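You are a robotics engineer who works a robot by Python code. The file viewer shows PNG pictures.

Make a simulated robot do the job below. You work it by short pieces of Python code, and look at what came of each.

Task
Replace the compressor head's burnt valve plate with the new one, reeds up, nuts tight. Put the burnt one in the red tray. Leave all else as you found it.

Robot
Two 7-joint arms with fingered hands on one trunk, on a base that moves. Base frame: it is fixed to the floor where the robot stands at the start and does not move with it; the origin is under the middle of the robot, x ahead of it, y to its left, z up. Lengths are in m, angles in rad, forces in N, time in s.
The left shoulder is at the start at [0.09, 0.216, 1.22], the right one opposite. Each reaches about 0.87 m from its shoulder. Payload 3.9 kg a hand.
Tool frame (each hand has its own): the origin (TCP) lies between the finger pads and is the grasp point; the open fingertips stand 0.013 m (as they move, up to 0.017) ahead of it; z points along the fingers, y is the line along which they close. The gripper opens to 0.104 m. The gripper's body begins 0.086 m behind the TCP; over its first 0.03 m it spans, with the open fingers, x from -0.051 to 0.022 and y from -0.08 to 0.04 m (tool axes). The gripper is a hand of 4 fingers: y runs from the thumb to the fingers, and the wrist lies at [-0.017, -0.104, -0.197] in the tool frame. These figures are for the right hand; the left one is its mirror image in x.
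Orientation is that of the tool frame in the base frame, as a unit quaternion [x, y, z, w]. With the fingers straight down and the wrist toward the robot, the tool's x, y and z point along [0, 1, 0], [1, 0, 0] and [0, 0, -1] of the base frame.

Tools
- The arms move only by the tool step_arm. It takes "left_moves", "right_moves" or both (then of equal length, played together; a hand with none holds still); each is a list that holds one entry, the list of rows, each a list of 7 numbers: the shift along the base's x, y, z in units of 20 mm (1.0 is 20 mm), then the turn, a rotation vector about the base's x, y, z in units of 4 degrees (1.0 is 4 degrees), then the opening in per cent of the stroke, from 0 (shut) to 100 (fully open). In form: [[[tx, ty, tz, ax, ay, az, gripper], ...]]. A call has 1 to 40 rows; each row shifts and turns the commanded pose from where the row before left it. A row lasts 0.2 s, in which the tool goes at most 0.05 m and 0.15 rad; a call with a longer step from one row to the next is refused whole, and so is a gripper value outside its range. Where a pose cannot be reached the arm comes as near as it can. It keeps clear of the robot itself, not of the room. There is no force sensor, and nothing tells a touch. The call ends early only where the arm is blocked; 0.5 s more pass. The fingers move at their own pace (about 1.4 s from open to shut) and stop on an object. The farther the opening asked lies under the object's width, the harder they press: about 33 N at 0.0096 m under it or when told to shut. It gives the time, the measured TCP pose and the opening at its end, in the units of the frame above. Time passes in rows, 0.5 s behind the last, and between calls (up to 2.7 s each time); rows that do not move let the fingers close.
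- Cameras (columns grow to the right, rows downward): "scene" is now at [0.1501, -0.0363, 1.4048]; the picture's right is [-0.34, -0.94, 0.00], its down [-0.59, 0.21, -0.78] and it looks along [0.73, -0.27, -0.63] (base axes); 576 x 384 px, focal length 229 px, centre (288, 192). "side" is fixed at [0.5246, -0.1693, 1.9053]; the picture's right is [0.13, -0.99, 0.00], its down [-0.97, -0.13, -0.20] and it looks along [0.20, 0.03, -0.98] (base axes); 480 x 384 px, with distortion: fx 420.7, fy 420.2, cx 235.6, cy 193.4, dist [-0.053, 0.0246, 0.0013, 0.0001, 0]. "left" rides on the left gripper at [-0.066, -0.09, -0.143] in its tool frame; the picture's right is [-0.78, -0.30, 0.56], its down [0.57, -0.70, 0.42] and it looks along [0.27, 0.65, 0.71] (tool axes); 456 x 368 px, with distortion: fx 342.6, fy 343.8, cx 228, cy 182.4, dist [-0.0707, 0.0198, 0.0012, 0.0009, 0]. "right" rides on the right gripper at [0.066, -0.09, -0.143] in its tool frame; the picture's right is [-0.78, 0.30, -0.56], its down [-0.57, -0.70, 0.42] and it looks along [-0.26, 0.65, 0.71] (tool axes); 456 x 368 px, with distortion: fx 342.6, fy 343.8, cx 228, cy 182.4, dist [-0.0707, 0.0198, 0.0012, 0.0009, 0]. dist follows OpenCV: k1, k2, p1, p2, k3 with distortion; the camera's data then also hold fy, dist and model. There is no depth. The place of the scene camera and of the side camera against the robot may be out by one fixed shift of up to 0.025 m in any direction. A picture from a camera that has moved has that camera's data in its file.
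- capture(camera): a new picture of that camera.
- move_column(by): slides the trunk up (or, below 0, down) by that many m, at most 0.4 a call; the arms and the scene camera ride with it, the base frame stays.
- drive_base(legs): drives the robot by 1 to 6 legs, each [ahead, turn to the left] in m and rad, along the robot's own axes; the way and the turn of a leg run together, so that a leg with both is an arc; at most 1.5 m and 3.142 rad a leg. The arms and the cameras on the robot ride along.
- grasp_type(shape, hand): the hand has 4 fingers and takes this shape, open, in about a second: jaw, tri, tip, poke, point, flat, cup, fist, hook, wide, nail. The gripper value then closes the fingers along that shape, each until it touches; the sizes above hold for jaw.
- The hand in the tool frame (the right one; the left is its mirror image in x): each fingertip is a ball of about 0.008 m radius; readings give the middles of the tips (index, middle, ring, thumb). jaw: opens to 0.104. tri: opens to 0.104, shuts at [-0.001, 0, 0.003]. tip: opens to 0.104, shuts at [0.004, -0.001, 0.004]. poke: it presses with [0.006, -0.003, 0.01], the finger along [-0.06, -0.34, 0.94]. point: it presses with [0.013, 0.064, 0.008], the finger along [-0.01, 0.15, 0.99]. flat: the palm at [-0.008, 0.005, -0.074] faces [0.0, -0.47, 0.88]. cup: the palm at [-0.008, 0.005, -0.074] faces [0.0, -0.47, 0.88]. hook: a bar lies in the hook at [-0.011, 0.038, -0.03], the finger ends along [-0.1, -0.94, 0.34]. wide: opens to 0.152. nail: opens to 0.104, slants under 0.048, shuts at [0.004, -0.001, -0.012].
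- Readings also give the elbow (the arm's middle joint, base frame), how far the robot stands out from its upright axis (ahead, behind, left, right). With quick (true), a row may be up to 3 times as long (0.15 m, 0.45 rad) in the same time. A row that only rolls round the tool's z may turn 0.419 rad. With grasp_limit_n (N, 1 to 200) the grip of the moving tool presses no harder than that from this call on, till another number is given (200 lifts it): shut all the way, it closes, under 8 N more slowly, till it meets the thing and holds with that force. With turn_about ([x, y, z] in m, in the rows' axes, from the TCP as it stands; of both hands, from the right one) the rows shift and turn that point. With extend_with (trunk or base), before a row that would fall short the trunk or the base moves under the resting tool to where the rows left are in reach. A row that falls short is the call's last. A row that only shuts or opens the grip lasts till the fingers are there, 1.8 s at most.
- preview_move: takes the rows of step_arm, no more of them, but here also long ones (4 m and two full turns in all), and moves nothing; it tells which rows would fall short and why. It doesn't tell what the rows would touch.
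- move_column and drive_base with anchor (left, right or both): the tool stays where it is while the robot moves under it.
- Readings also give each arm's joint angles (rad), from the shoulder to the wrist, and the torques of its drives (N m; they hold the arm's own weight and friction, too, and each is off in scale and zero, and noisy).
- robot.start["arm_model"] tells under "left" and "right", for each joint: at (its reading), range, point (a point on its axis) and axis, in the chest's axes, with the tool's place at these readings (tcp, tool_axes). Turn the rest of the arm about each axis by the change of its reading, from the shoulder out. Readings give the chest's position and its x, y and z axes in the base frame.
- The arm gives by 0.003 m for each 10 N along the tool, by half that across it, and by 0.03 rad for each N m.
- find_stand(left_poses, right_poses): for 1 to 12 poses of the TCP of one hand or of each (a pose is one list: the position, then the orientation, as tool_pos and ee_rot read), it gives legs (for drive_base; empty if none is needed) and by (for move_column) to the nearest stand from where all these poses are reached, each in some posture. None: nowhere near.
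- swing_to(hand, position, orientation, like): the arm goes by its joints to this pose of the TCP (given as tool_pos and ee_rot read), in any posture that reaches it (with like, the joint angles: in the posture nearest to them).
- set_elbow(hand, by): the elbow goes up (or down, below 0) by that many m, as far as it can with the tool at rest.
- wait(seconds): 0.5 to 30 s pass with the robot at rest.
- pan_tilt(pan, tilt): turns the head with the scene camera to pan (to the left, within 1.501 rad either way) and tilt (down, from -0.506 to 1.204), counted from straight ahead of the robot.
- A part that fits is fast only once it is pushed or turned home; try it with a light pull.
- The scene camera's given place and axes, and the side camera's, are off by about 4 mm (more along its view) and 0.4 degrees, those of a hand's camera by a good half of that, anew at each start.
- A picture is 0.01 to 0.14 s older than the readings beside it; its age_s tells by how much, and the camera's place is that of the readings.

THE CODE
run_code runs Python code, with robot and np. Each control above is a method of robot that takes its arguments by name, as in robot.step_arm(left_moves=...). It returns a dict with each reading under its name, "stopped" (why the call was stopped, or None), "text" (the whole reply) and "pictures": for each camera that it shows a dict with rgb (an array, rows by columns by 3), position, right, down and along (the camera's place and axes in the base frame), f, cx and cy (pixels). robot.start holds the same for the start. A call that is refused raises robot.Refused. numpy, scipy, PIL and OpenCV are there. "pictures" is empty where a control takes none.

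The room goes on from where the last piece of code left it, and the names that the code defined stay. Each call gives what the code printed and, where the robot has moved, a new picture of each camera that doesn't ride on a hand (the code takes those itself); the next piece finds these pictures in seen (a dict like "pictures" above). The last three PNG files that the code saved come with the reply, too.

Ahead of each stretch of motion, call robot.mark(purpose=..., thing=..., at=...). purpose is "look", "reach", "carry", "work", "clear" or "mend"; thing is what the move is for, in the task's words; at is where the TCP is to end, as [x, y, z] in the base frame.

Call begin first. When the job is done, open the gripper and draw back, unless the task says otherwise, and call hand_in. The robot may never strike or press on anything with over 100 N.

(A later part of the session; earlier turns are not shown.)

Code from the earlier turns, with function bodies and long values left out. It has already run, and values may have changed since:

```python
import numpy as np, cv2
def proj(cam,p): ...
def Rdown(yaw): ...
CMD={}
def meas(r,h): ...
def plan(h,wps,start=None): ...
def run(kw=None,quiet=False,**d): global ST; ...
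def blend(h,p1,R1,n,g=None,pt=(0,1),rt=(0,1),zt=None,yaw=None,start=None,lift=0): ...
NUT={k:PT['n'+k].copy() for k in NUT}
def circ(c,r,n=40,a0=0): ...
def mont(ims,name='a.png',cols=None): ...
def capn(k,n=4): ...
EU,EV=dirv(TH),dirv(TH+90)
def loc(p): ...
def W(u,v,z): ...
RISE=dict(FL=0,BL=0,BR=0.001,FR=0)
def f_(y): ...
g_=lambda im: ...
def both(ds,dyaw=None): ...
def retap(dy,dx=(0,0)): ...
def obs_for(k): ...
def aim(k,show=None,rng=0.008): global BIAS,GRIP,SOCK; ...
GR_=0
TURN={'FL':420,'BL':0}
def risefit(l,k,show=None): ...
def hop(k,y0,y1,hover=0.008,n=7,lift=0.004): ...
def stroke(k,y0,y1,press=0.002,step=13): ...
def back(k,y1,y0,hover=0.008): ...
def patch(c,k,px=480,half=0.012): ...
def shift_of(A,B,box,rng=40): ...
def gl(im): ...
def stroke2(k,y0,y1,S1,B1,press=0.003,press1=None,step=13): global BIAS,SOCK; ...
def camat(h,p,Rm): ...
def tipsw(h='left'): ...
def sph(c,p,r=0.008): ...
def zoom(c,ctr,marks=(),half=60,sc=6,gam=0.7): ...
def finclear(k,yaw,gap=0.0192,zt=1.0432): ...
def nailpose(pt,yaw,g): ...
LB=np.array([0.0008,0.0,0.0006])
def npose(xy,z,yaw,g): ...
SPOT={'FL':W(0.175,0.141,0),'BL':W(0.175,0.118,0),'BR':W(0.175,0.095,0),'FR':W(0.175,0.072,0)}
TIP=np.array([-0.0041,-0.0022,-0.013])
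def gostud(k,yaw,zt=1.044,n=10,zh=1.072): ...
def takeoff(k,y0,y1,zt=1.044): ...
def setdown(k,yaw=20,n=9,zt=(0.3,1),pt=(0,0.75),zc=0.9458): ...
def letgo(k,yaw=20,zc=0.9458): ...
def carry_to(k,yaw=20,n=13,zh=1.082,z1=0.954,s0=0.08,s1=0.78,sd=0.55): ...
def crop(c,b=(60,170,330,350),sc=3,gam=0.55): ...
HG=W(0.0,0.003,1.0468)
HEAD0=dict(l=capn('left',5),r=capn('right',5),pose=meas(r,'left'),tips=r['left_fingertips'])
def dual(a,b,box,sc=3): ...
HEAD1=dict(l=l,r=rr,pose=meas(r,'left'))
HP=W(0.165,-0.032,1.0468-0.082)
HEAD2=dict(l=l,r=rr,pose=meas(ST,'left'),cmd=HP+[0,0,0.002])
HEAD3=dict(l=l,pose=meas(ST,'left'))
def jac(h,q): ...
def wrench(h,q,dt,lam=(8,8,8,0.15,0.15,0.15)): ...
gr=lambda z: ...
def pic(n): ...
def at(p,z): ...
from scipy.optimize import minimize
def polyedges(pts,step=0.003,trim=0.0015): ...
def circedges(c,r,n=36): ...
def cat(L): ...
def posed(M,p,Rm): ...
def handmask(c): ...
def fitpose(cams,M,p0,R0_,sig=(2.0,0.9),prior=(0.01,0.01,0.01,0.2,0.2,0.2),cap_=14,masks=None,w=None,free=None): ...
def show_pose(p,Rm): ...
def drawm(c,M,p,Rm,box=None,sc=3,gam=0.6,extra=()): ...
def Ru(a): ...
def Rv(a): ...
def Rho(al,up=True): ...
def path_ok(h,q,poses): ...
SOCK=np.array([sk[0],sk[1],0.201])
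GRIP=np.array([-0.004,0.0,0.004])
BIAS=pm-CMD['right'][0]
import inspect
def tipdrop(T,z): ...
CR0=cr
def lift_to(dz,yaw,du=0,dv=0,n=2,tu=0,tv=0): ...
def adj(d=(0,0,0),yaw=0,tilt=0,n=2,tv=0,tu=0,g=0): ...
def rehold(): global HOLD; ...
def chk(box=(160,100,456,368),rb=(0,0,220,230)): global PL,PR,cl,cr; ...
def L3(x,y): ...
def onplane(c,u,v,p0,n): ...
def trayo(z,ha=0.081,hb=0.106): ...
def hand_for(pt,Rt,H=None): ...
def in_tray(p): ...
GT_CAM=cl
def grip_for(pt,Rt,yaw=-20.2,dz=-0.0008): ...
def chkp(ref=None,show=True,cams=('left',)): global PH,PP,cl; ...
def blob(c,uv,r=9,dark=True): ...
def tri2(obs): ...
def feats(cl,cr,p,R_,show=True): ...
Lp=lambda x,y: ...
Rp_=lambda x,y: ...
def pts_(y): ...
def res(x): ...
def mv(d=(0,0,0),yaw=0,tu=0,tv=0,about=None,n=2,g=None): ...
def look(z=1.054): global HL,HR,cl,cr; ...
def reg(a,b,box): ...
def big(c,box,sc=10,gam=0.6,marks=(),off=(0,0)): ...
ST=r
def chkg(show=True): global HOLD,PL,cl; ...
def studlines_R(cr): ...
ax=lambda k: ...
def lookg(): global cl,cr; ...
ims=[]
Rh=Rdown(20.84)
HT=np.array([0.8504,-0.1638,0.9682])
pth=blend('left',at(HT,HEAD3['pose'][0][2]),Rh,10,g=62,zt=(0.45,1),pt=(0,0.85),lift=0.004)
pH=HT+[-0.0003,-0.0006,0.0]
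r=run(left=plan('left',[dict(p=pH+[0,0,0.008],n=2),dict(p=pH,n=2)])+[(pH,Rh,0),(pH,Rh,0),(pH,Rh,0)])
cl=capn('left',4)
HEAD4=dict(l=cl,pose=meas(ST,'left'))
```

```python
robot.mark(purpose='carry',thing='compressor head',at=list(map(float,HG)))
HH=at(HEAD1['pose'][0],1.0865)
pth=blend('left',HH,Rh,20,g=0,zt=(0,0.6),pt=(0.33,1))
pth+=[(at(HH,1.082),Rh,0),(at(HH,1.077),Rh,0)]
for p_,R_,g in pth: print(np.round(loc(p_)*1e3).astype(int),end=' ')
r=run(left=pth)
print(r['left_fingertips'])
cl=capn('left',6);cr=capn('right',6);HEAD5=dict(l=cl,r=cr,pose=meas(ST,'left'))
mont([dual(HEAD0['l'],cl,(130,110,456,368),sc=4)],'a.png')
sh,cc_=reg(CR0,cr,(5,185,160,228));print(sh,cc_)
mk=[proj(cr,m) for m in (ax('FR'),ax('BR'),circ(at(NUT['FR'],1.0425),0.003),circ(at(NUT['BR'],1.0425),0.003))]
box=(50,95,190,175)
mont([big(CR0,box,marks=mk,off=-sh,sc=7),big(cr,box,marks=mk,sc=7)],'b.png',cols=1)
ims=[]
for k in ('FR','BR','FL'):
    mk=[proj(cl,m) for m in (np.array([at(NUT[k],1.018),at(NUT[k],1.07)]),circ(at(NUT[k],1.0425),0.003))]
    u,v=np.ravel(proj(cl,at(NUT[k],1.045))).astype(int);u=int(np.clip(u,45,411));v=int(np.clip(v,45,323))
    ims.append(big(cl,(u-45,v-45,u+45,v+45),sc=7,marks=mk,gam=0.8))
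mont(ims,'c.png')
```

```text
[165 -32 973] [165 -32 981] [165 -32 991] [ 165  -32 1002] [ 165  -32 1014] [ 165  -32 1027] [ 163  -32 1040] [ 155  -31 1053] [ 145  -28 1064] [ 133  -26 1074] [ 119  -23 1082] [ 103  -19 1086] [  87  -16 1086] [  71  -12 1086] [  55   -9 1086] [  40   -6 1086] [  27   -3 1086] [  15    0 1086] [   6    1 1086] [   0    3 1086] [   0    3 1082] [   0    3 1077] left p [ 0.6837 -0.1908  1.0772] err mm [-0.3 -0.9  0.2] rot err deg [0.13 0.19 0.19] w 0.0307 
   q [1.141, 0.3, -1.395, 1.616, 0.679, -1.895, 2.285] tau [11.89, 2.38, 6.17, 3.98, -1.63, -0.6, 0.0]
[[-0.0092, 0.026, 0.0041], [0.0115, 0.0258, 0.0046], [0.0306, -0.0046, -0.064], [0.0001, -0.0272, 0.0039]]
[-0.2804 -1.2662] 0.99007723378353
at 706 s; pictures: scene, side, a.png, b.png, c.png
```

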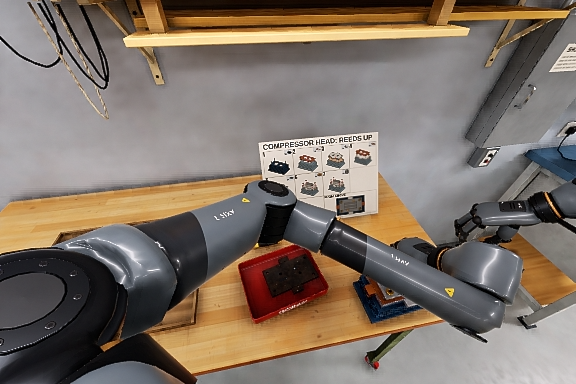

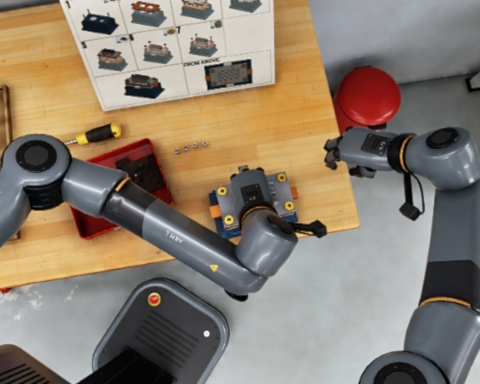

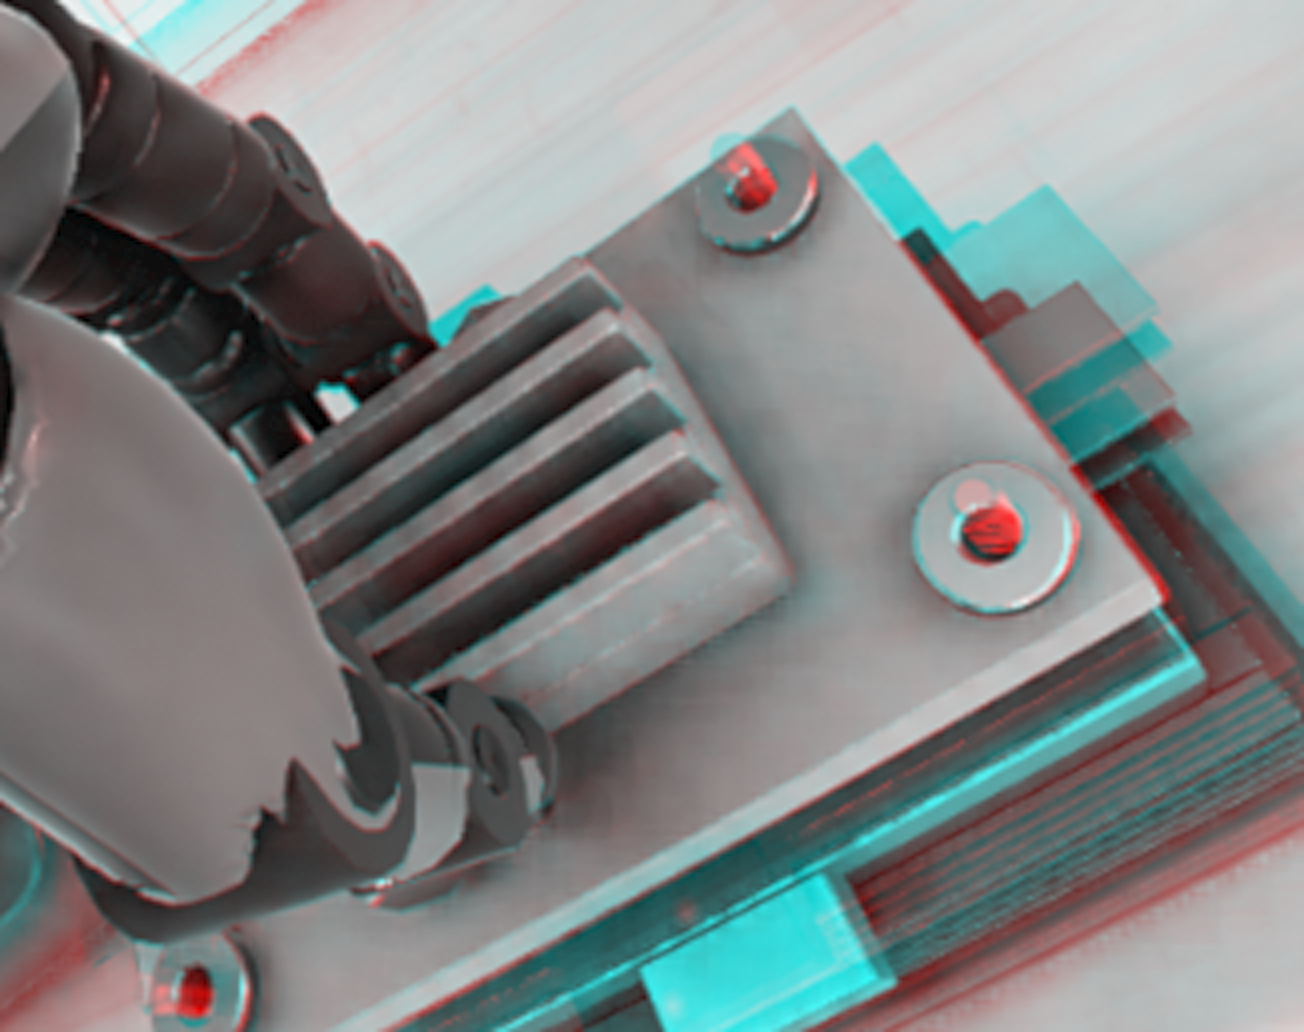

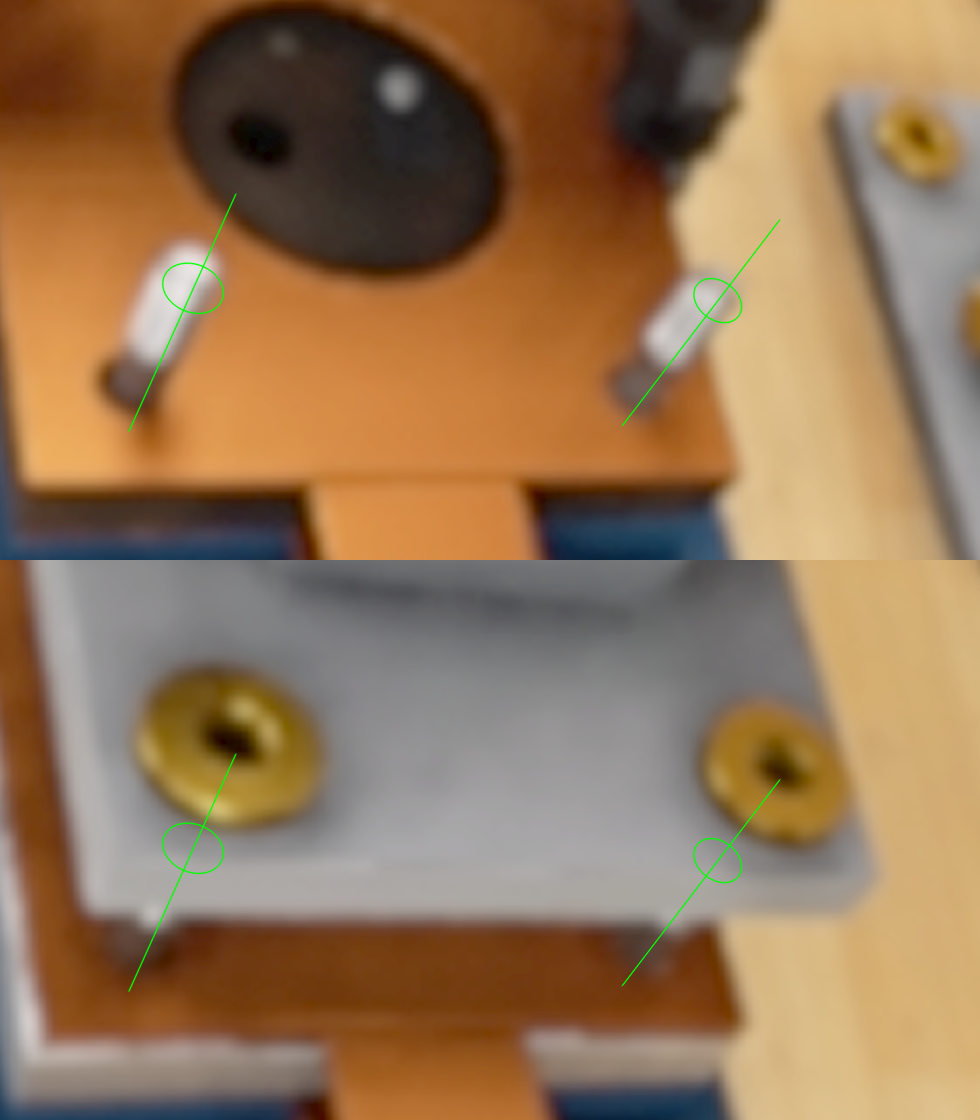

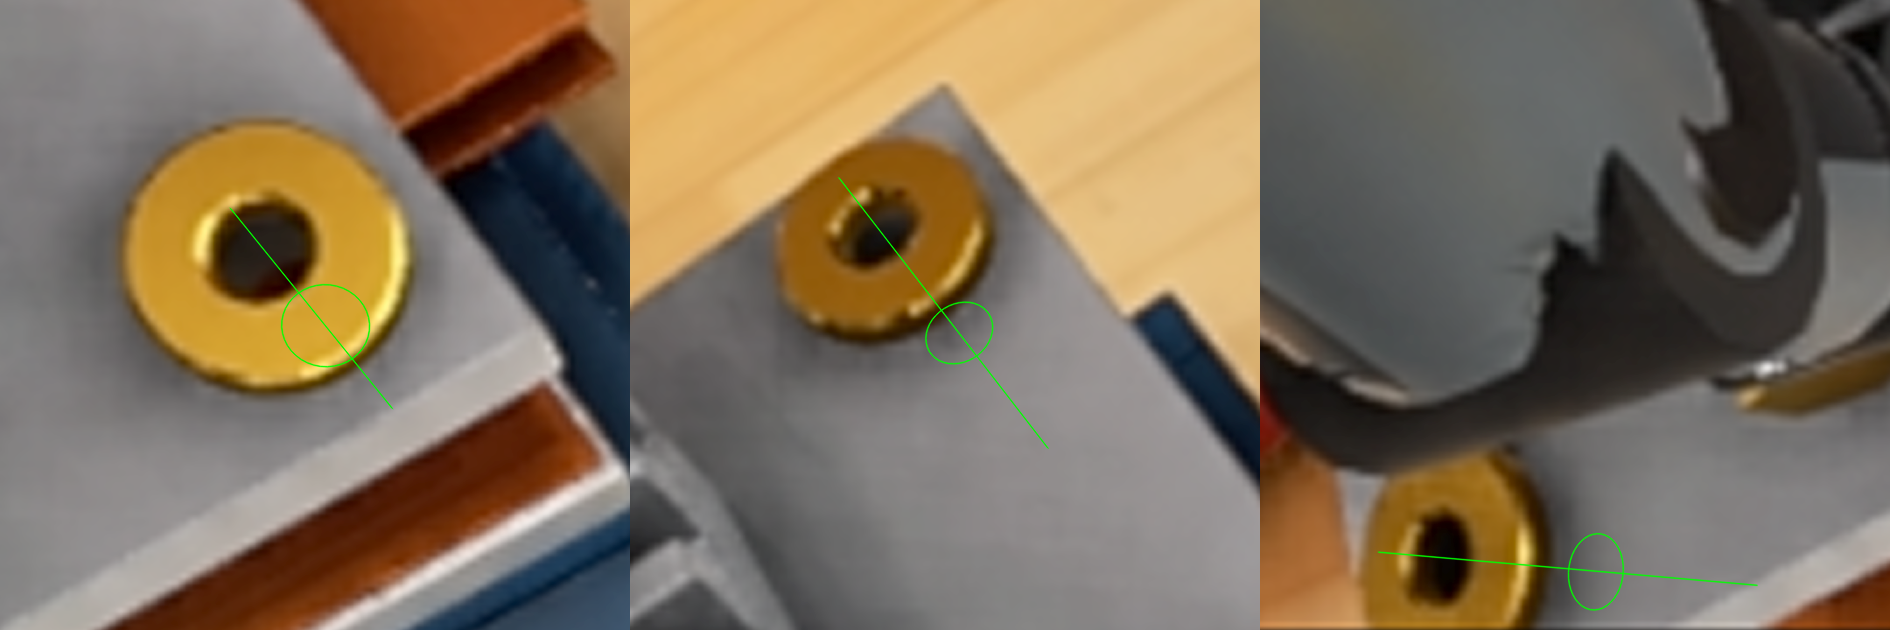

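```python
TAU1=np.array(ST['left_joint torques'])
r=run(left=mv((-0.2,0.3,-12),n=4))
print(wrench('left',r['left_joint angles'],np.array(r['left_joint torques'])-TAU1)[0])
cl=capn('left',3)
mont([dual(HEAD5['l'],cl,(130,110,456,368),sc=3)],'a.png')
```

```text
left p [ 0.6828 -0.1899  1.0652] err mm [-0.9 -0.2  0.2] rot err deg [-0.03  0.16  0.19] w 0.0307 
   q [1.126, 0.293, -1.41, 1.6, 0.663, -1.874, 2.29] tau [12.36, 2.22, 5.85, 3.96, -1.51, -0.66, 0.01]
[-0.33  0.28  0.01  0.03 -0.03  0.05]
at 707 s; pictures: scene, side, a.png
```

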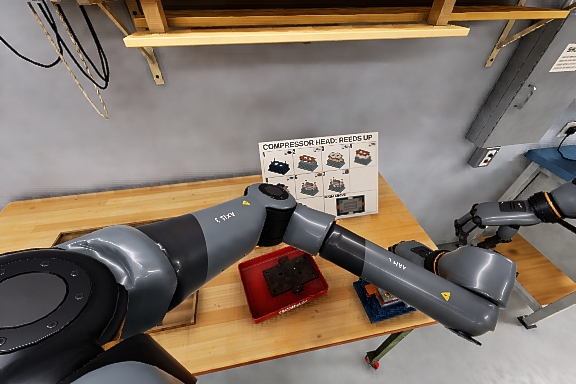

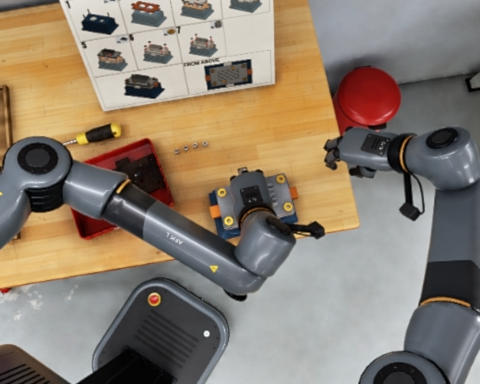

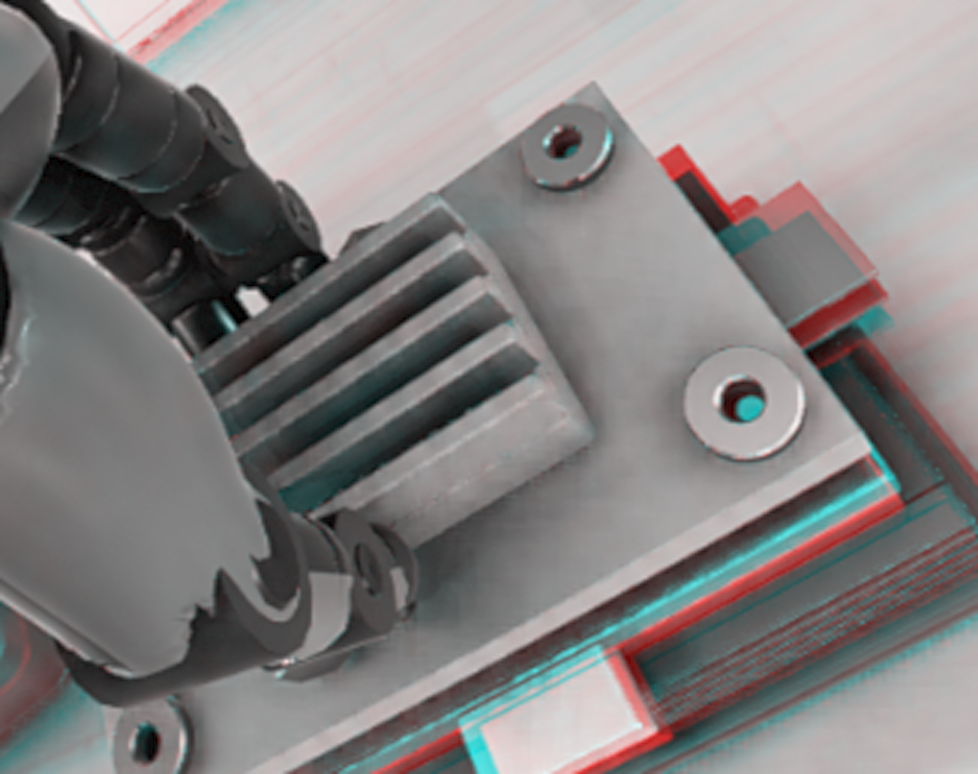

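```python
r=run(left=mv((0.2,0,-8),n=4)+[(CMD['left'][0]+0.0002*EU+[0,0,-z],Rh,0) for z in (0.012,0.016,0.019,0.0205)])
print(wrench('left',r['left_joint angles'],np.array(r['left_joint torques'])-TAU1)[0])
cl=capn('left',3);cr=capn('right',3)
mont([dual(HEAD0['l'],cl,(130,110,456,368),sc=3),big(cr,(0,0,200,230),sc=3)],'a.png')
```

```text
left p [ 0.6833 -0.1909  1.0476] err mm [-0.6 -1.3  3.1] rot err deg [-0.07 -0.09 -0.06] w 0.0309 
   q [1.117, 0.283, -1.443, 1.566, 0.653, -1.834, 2.3] tau [8.9, 2.36, 3.48, 3.06, -0.65, -0.18, -0.03]
[ 0.15 -0.28 -8.11 -0.02 -0.13  0.03]
at 709 s; pictures: scene, side, a.png
```

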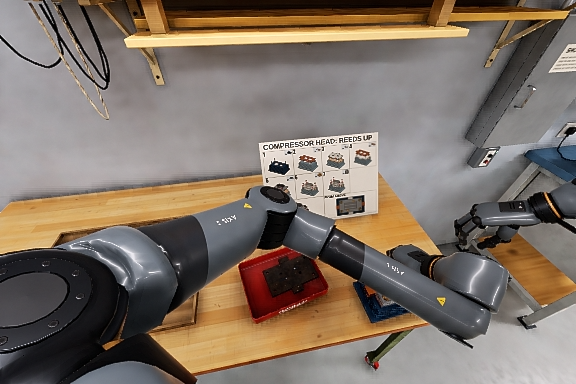

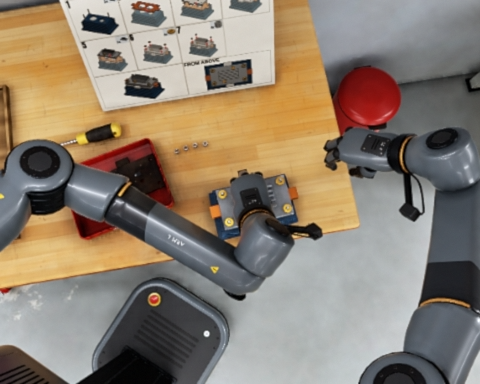

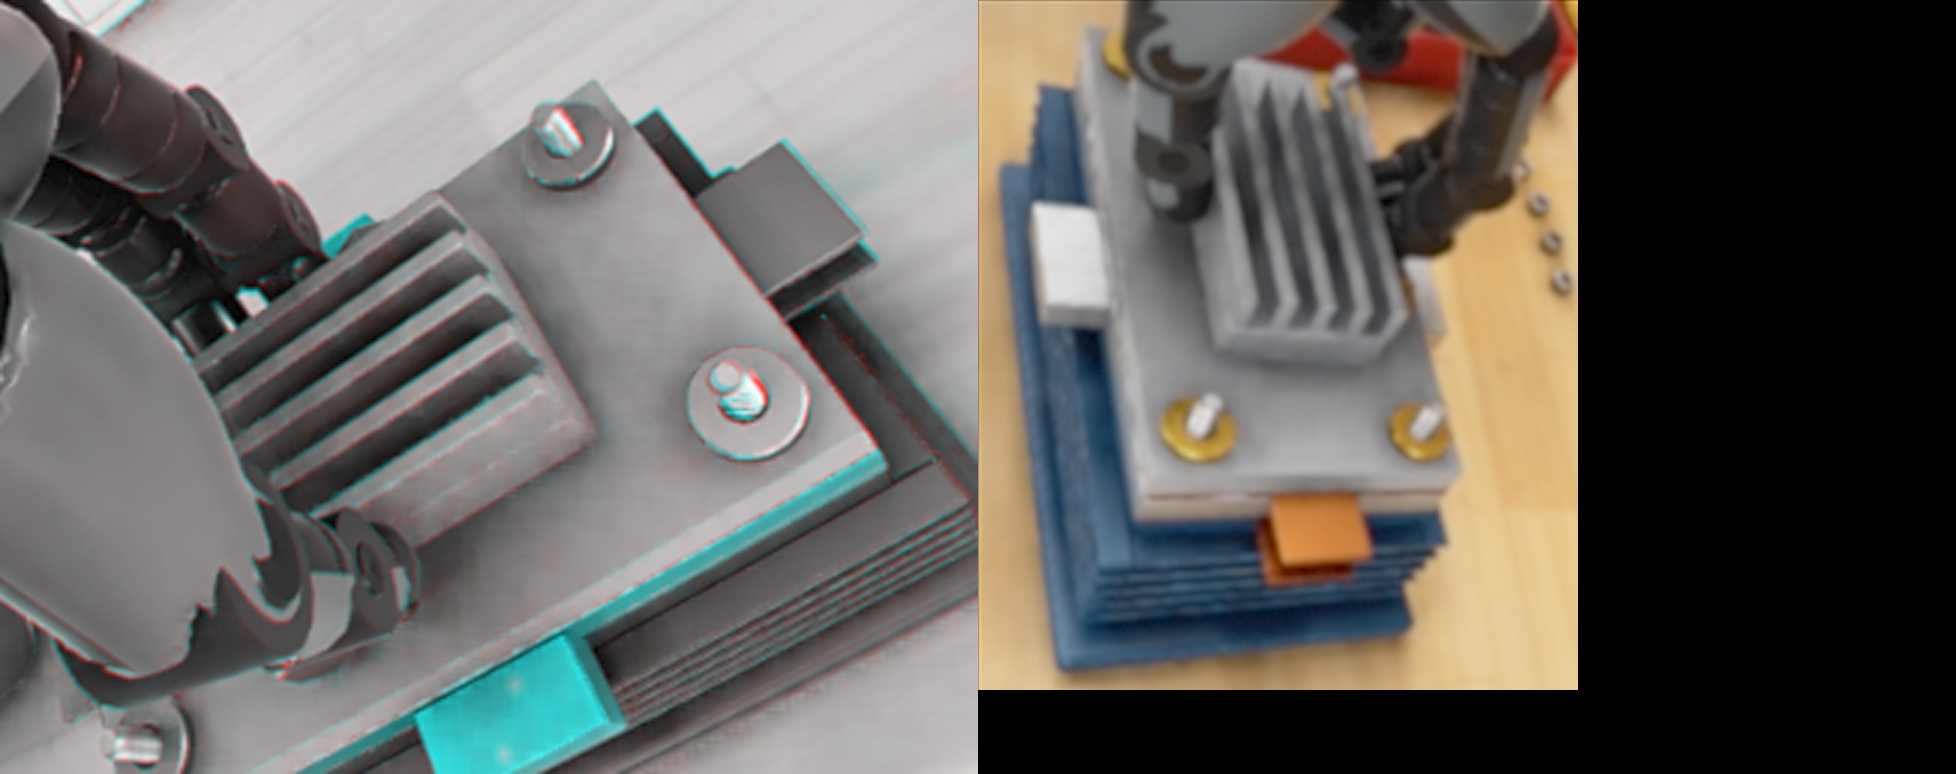

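```python
p0_,R0c,_=CMD['left']
robot.mark(purpose='clear',thing='compressor head',at=list(map(float,p0_+[0,0,0.035])))
p1=p0_+[0,0,0.0025]
r=run(left=[(p1,R0c,0),(p1,R0c,60),(p1+[0,0,0.014],R0c,60),(p1+[0,0,0.032],R0c,60)])
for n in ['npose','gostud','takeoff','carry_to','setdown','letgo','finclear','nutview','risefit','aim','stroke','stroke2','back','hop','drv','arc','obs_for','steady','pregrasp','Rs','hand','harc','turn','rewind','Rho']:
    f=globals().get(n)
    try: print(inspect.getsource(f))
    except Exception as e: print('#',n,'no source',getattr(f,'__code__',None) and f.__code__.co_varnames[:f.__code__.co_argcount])
print(SOCK,GRIP,BIAS,GR_,RISE,TURN,TIP)
```

```text
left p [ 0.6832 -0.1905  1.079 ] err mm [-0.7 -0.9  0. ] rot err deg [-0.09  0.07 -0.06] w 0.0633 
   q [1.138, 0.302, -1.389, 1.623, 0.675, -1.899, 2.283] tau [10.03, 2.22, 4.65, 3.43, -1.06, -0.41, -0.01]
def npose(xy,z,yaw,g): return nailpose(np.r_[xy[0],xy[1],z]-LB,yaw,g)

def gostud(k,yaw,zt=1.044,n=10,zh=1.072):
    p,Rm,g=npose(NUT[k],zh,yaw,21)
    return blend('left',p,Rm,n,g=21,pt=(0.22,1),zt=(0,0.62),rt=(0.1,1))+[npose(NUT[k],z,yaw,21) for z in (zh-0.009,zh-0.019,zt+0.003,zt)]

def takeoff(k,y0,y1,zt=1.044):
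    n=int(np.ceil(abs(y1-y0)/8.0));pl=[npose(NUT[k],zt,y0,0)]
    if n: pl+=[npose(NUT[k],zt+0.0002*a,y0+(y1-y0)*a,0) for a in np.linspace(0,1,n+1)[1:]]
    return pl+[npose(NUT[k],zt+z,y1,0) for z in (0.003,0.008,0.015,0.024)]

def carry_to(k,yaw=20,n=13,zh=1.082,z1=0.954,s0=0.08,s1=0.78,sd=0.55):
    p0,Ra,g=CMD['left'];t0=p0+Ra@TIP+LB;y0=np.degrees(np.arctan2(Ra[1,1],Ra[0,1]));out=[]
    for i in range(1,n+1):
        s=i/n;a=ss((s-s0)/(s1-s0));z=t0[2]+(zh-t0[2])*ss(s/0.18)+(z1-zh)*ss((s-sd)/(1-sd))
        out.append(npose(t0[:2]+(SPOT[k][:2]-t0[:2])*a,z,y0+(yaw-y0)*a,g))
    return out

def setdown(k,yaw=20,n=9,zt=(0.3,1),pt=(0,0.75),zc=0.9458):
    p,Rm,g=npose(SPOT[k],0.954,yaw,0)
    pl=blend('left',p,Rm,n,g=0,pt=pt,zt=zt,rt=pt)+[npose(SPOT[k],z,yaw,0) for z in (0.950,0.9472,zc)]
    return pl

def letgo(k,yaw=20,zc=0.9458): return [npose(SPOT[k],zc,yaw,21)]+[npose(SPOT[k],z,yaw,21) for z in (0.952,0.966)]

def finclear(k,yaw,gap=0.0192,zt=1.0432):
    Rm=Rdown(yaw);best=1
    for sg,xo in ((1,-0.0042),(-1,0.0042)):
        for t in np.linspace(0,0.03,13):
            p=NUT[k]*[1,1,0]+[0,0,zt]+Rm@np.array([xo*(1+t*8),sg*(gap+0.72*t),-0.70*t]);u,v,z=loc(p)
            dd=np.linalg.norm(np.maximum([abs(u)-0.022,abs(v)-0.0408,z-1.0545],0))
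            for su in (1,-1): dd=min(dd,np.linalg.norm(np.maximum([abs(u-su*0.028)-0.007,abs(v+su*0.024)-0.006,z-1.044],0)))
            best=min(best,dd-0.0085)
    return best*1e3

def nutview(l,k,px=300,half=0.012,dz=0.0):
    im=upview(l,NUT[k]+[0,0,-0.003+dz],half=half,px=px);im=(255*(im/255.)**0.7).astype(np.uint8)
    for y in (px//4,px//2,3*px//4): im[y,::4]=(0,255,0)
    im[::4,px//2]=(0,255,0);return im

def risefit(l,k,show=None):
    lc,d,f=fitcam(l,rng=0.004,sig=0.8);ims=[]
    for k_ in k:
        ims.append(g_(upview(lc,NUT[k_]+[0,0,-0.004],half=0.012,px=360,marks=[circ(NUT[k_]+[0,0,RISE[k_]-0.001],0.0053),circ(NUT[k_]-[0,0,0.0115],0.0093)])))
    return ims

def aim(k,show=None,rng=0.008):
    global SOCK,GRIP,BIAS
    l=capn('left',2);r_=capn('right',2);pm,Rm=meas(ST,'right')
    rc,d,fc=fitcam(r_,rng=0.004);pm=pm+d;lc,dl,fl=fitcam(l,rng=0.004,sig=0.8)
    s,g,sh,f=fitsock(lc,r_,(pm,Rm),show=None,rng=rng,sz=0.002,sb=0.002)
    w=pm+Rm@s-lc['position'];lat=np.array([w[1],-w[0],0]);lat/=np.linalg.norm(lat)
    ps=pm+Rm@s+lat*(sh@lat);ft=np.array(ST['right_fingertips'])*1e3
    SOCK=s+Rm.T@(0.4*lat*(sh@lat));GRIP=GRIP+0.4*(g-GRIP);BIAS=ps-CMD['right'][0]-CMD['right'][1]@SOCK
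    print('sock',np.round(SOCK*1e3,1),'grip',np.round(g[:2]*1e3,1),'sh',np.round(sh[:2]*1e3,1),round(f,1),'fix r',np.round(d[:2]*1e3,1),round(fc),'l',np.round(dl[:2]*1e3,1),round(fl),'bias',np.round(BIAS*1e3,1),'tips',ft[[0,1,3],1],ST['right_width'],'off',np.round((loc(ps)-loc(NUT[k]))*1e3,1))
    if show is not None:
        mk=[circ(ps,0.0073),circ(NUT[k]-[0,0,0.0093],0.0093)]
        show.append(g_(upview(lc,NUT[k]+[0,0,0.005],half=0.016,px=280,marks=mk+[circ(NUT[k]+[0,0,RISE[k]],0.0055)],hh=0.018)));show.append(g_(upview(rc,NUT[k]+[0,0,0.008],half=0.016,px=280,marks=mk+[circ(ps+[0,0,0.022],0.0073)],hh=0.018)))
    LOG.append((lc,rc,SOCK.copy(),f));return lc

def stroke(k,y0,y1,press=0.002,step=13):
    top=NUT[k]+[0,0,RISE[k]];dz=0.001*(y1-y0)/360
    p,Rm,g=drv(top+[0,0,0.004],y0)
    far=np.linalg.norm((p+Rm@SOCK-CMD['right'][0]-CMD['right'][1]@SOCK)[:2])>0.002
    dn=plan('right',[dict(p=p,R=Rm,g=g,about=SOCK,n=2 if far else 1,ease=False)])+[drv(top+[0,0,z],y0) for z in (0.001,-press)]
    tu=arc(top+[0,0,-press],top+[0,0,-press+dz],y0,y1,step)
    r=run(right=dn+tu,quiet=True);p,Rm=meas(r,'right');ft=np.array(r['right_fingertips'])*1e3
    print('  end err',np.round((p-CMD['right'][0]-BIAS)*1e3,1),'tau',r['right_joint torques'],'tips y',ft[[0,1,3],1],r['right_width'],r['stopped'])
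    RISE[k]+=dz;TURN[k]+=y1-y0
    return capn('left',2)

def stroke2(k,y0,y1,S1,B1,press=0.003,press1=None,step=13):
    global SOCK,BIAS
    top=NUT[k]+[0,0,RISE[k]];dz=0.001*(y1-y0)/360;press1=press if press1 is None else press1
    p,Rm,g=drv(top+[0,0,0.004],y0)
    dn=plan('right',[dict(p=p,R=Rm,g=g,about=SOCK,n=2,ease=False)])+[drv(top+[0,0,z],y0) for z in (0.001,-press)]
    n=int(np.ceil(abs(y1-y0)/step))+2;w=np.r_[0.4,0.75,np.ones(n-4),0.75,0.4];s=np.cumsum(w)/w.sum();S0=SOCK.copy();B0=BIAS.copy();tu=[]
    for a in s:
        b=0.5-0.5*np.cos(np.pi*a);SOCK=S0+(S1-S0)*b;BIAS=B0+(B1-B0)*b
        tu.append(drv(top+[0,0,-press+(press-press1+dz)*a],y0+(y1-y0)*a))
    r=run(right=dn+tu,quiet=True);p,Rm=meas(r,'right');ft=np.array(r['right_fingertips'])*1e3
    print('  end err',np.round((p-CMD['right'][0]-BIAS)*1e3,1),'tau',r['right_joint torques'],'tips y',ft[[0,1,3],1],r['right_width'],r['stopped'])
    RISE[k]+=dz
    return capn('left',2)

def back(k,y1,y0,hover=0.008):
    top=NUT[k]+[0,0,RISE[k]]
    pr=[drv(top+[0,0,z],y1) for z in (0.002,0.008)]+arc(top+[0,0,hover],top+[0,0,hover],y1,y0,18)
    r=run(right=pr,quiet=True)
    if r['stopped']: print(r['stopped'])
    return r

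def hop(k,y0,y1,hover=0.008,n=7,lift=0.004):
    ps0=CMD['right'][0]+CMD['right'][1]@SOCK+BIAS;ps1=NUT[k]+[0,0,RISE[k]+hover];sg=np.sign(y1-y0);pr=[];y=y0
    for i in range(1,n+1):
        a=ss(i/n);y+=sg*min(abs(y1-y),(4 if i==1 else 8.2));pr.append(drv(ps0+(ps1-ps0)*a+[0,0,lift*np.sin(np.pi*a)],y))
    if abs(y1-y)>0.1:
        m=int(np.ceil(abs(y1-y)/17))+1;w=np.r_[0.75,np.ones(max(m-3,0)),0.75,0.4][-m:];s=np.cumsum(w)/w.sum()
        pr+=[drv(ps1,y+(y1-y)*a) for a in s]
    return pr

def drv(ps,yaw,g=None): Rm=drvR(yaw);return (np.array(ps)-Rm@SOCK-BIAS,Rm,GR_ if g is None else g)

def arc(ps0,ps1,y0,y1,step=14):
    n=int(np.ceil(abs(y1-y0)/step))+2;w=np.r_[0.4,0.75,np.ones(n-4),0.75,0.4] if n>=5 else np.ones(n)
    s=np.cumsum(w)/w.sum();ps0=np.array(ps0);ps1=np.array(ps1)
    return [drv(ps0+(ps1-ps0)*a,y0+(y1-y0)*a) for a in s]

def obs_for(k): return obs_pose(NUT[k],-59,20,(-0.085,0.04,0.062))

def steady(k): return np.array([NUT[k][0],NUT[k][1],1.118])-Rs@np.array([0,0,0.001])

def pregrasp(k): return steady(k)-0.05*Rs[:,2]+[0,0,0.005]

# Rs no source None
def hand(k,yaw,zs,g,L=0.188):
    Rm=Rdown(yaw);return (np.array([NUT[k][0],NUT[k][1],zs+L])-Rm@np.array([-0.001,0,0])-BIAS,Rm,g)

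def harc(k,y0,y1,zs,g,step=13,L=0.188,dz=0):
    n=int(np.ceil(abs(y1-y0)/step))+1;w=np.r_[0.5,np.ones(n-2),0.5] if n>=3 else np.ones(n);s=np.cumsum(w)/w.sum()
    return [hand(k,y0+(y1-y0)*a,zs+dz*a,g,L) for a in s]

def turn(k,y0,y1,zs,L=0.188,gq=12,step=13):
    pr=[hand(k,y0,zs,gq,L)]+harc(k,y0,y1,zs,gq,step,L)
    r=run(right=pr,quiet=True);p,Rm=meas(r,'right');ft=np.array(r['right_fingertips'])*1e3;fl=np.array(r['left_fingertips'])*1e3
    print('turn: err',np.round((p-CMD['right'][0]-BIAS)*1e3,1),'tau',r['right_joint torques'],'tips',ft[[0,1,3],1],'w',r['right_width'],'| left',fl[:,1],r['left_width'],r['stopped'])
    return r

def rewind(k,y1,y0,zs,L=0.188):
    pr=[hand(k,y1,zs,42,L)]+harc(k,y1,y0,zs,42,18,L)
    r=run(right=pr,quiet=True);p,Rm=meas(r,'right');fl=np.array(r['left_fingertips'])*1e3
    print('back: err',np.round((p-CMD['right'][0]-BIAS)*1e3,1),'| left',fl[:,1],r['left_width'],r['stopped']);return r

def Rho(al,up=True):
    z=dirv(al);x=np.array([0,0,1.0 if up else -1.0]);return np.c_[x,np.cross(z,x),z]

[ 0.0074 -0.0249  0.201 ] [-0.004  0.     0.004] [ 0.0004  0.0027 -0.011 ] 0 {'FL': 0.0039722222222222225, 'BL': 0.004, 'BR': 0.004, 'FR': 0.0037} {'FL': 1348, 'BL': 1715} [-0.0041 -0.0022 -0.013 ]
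at 711 s; pictures: scene, side
```

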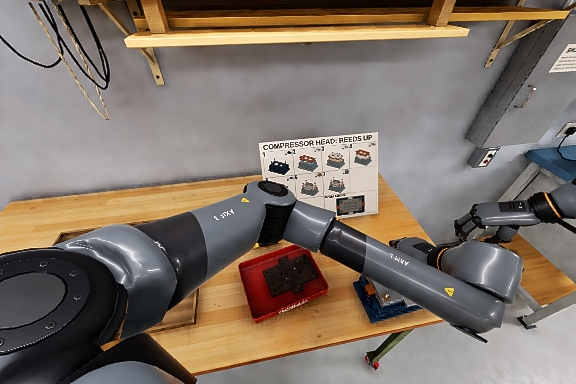

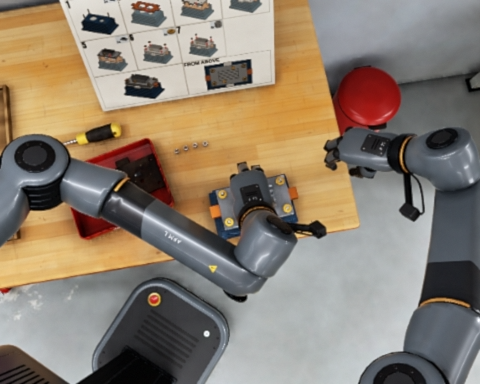

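```python
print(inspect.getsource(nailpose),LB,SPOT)
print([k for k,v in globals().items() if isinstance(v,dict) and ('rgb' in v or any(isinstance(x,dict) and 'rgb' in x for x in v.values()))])
r=robot.grasp_type(shape='nail',hand='left');ST=r;CMD['left'][2]=100
k='FL'
robot.mark(purpose='reach',thing='nut',at=list(map(float,npose(SPOT[k],0.9465,20,21)[0])))
p,Rm,g=npose(SPOT[k],0.962,20,21)
pth=blend('left',p,Rm,12,g=21,pt=(0,0.8),zt=(0.35,1))
for p_,R_,g in pth: print(np.round(loc(p_)*1e3).astype(int),end=' ')
r=run(dict(grasp_limit_n=5),left=pth)
print(r['left_fingertips'],r['left_width'])
cl=capn('left',4);T=tipsw()
mk=[circ(at(SPOT[j],0.9475),0.005) for j in SPOT]+[sph(cl,T[0]),sph(cl,T[3])]
mont([zoom(cl,at(SPOT[k],0.952),marks=mk,half=80,sc=6)],'a.png')
```

```text
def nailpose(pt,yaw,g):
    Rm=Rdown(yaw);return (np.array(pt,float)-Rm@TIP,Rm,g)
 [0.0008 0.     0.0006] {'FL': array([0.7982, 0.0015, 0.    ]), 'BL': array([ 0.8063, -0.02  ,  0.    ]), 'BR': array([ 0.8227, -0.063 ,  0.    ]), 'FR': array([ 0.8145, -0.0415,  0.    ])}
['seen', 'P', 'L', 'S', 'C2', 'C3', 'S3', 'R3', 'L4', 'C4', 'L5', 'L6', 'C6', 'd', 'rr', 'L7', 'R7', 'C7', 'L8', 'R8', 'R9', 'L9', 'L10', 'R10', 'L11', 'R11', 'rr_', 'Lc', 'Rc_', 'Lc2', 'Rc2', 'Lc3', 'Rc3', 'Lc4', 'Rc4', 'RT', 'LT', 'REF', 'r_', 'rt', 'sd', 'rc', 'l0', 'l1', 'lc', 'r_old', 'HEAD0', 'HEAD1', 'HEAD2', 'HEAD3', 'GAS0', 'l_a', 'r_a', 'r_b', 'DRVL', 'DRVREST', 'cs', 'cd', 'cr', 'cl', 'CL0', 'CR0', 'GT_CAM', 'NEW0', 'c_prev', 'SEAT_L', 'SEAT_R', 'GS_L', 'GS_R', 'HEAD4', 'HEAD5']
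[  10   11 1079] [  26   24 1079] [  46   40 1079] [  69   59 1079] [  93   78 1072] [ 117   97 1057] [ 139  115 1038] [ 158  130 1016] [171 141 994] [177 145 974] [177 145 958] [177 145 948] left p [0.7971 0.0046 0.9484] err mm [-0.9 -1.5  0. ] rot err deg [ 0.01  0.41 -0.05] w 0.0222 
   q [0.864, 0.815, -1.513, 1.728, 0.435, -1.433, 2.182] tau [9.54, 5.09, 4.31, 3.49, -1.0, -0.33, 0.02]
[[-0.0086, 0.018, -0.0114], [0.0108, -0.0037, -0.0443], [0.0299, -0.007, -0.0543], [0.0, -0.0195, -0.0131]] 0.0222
at 715 s; pictures: scene, side, a.png
```

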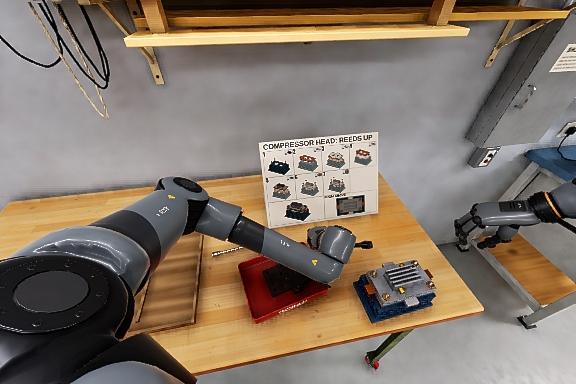

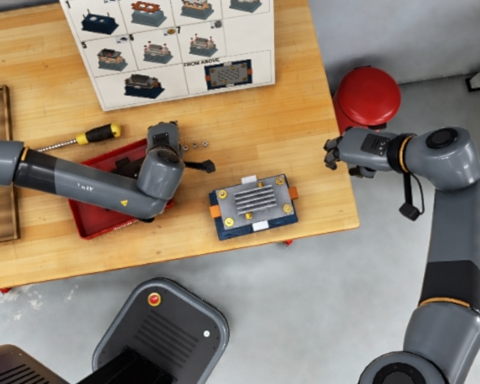

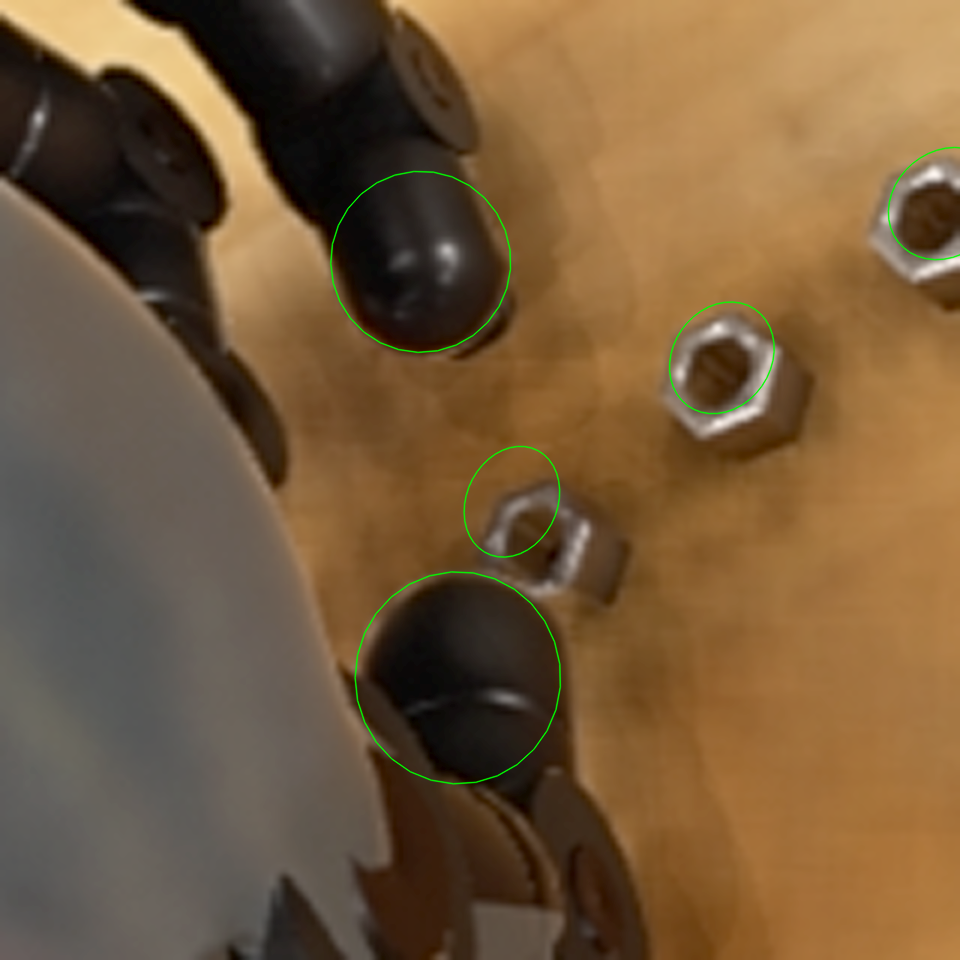

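```python
def nutfit(cams,p0,z=None,rng=0.005):
    # top face: hole circle and ring, found by matching a bright ring round a dark hole
    a=np.linspace(0,2*np.pi,24,endpoint=False);U=np.c_[np.cos(a),np.sin(a),0*a]
    Gs=[cv2.GaussianBlur(c['rgb'][...,2].astype(np.float32),(0,0),0.6) for c in cams]
    def sc(p):
        s=0
        for c,G in zip(cams,Gs):
            def samp(r_):
                uv=proj(c,p+U*r_).astype(np.float32)-0.5;return cv2.remap(G,uv[None,:,0],uv[None,:,1],cv2.INTER_LINEAR).ravel()
            ring=np.log(samp(0.0042)+8);s+=ring.mean()-0.7*np.log(samp(0.0024)+8).mean()-0.3*np.log(samp(0.0012)+8).mean()
        return -s
    gs=np.arange(-rng,rng+1e-9,0.0007);b=min((sc(p0+[x,y,0]),x,y) for x in gs for y in gs)
    if z is None: o=minimize(lambda y:sc(p0+y*1e-3),np.r_[b[1:],0]*1e3,method='Nelder-Mead',options=dict(initial_simplex=np.r_[b[1:],0]*1e3+np.vstack([np.zeros(3),np.eye(3)*0.6]),xatol=0.03));return p0+o.x*1e-3,-o.fun
    o=minimize(lambda y:sc(p0+np.r_[y,0]*1e-3),np.array(b[1:])*1e3,method='Nelder-Mead',options=dict(initial_simplex=np.array(b[1:])*1e3+np.vstack([np.zeros(2),np.eye(2)*0.6]),xatol=0.03));return p0+np.r_[o.x,0]*1e-3,-o.fun
NP_={}
for j in SPOT:
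    p1,s1=nutfit([cl],at(SPOT[j],0.9465),z=1);p2,s2=nutfit([GT_CAM],at(SPOT[j],0.9465),z=1);p4,s4=nutfit([HEAD4['l']],at(SPOT[j],0.9465),z=1)
    p3,e=tri2([(cl,np.ravel(proj(cl,p1))),(GT_CAM,np.ravel(proj(GT_CAM,p2))),(HEAD4['l'],np.ravel(proj(HEAD4['l'],p4)))])
    print(j,np.round(loc(SPOT[j])*1e3,1),np.round(loc(p1)*1e3,1),round(s1,2),np.round(loc(p2)*1e3,1),round(s2,2),np.round(loc(p4)*1e3,1),round(s4,2),np.round(loc(p3)*1e3,1),e);NP_[j]=p1
mk=[circ(NP_[j],r_) for j in SPOT for r_ in (0.003,0.005)]
mont([zoom(cl,at(SPOT['BL'],0.95),marks=mk,half=90,sc=5),zoom(GT_CAM,at(SPOT['BL'],0.95),marks=mk,half=64,sc=7)],'a.png')
print([np.round(loc(t)*1e3,1) for t in T[[0,3]]])
```

```text
FL [175. 141.   0.] [170.6 140.7 946.5] 1.29 [172.5 140.7 946.5] 1.46 [170.8 142.  946.5] 0.73 [170.8 141.  947.1] [np.float64(0.72), np.float64(1.0), np.float64(0.46)]
BL [175. 118.   0.] [174.1 119.1 946.5] 1.84 [176.  118.9 946.5] 1.39 [174.5 120.  946.5] 1.31 [174.5 119.3 947. ] [np.float64(0.66), np.float64(0.86), np.float64(0.26)]
BR [175.  72.   0.] [173.4  72.9 946.5] 2.05 [175.   71.9 946.5] 1.29 [173.5  73.2 946.5] 1.5 [173.5  72.8 947.1] [np.float64(0.43), np.float64(0.76), np.float64(0.35)]
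FR [175.  95.   0.] [174.9  96.8 946.5] 1.94 [176.7  96.  946.5] 1.38 [175.2  97.3 946.5] 1.34 [175.2  96.8 947.1] [np.float64(0.59), np.float64(0.89), np.float64(0.31)]
[array([193.1, 135.4, 959.7]), array([155.7, 144.6, 961.6])]
at 715 s; pictures: a.png
```

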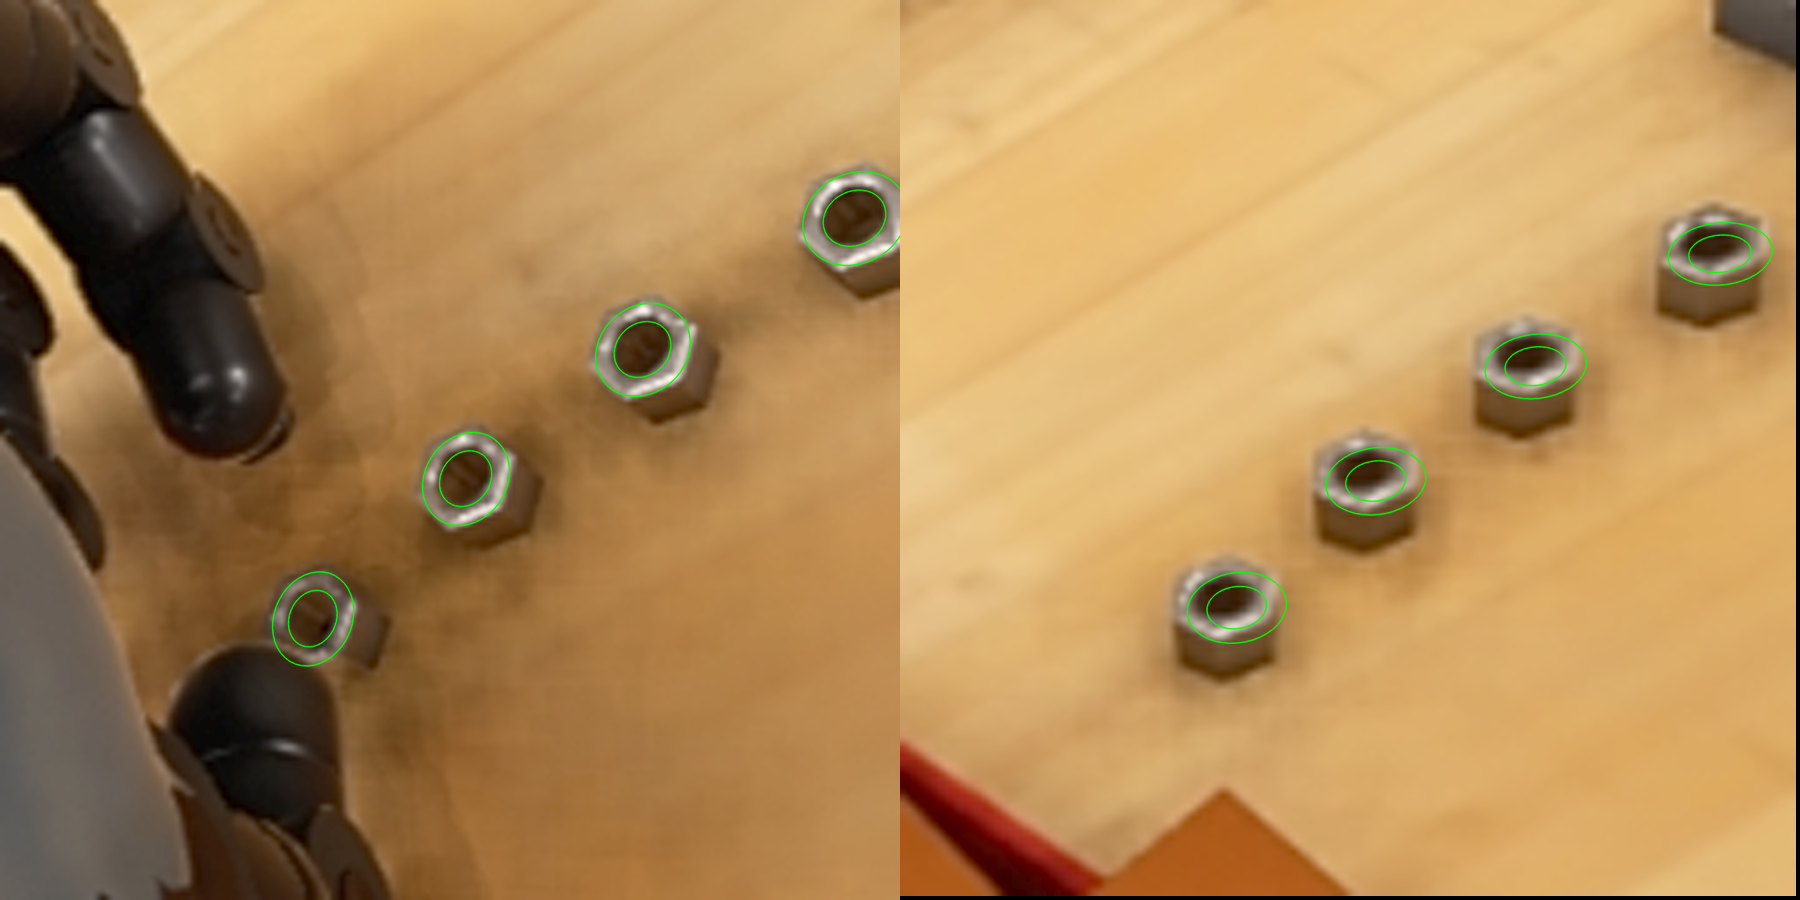

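```python
NS={'FL':W(0.1708,0.141,0),'BL':W(0.1745,0.1193,0),'FR':W(0.1752,0.0968,0),'BR':W(0.1735,0.0728,0)}
k='FL';xy=NS[k]+0.0005*EU+0.0005*EV
r=run(left=[npose(xy,z,20,21) for z in (0.955,0.950,0.9465)]+[npose(xy,0.9465,20,0)]*2)
print(r['left_fingertips'],r['left_width'],[np.round(loc(t)*1e3,1) for t in tipsw()[[0,3]]])
ca=capn('left',3)
robot.mark(purpose='carry',thing='nut',at=list(map(float,npose(NUT[k],1.044,20,0)[0])))
r=run(left=[npose(xy,z,20,0) for z in (0.952,0.960,0.968)])
print(r['left_fingertips'],r['left_width'])
cl=capn('left',4)
def nutbox(c,sc=8,marks=()): return big(c,(195,150,295,250),sc=sc,marks=[proj(c,m) for m in marks],gam=0.6)
mont([nutbox(ca),nutbox(cl)],'a.png')
```

```text
left p [0.7934 0.0036 0.9358] err mm [-1.  -1.6  2.9] rot err deg [-0.23 -0.12 -0.05] w 0.0093 
   q [0.845, 0.791, -1.524, 1.693, 0.405, -1.417, 2.197] tau [7.8, 3.81, 2.87, 2.49, -0.4, -0.06, -0.09]
[[-0.0079, 0.0093, -0.0112], [0.0108, -0.0037, -0.0443], [0.0299, -0.007, -0.0543], [-0.0007, -0.014, -0.0132]] 0.0093 [array([180.5, 136.7, 947. ]), array([157.3, 144.3, 949. ])]
left p [0.7939 0.0046 0.9536] err mm [-0.5 -0.6 -0.8] rot err deg [ 0.09 -0.07 -0.05] w 0.005 
   q [0.867, 0.826, -1.513, 1.754, 0.435, -1.449, 2.192] tau [9.82, 4.37, 4.34, 3.46, -0.9, -0.37, -0.07]
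[[-0.0082, 0.0089, -0.0127], [0.0108, -0.0029, -0.0522], [0.0298, -0.006, -0.062], [-0.0009, -0.0128, -0.0131]] 0.005
at 718 s; pictures: scene, side, a.png
```

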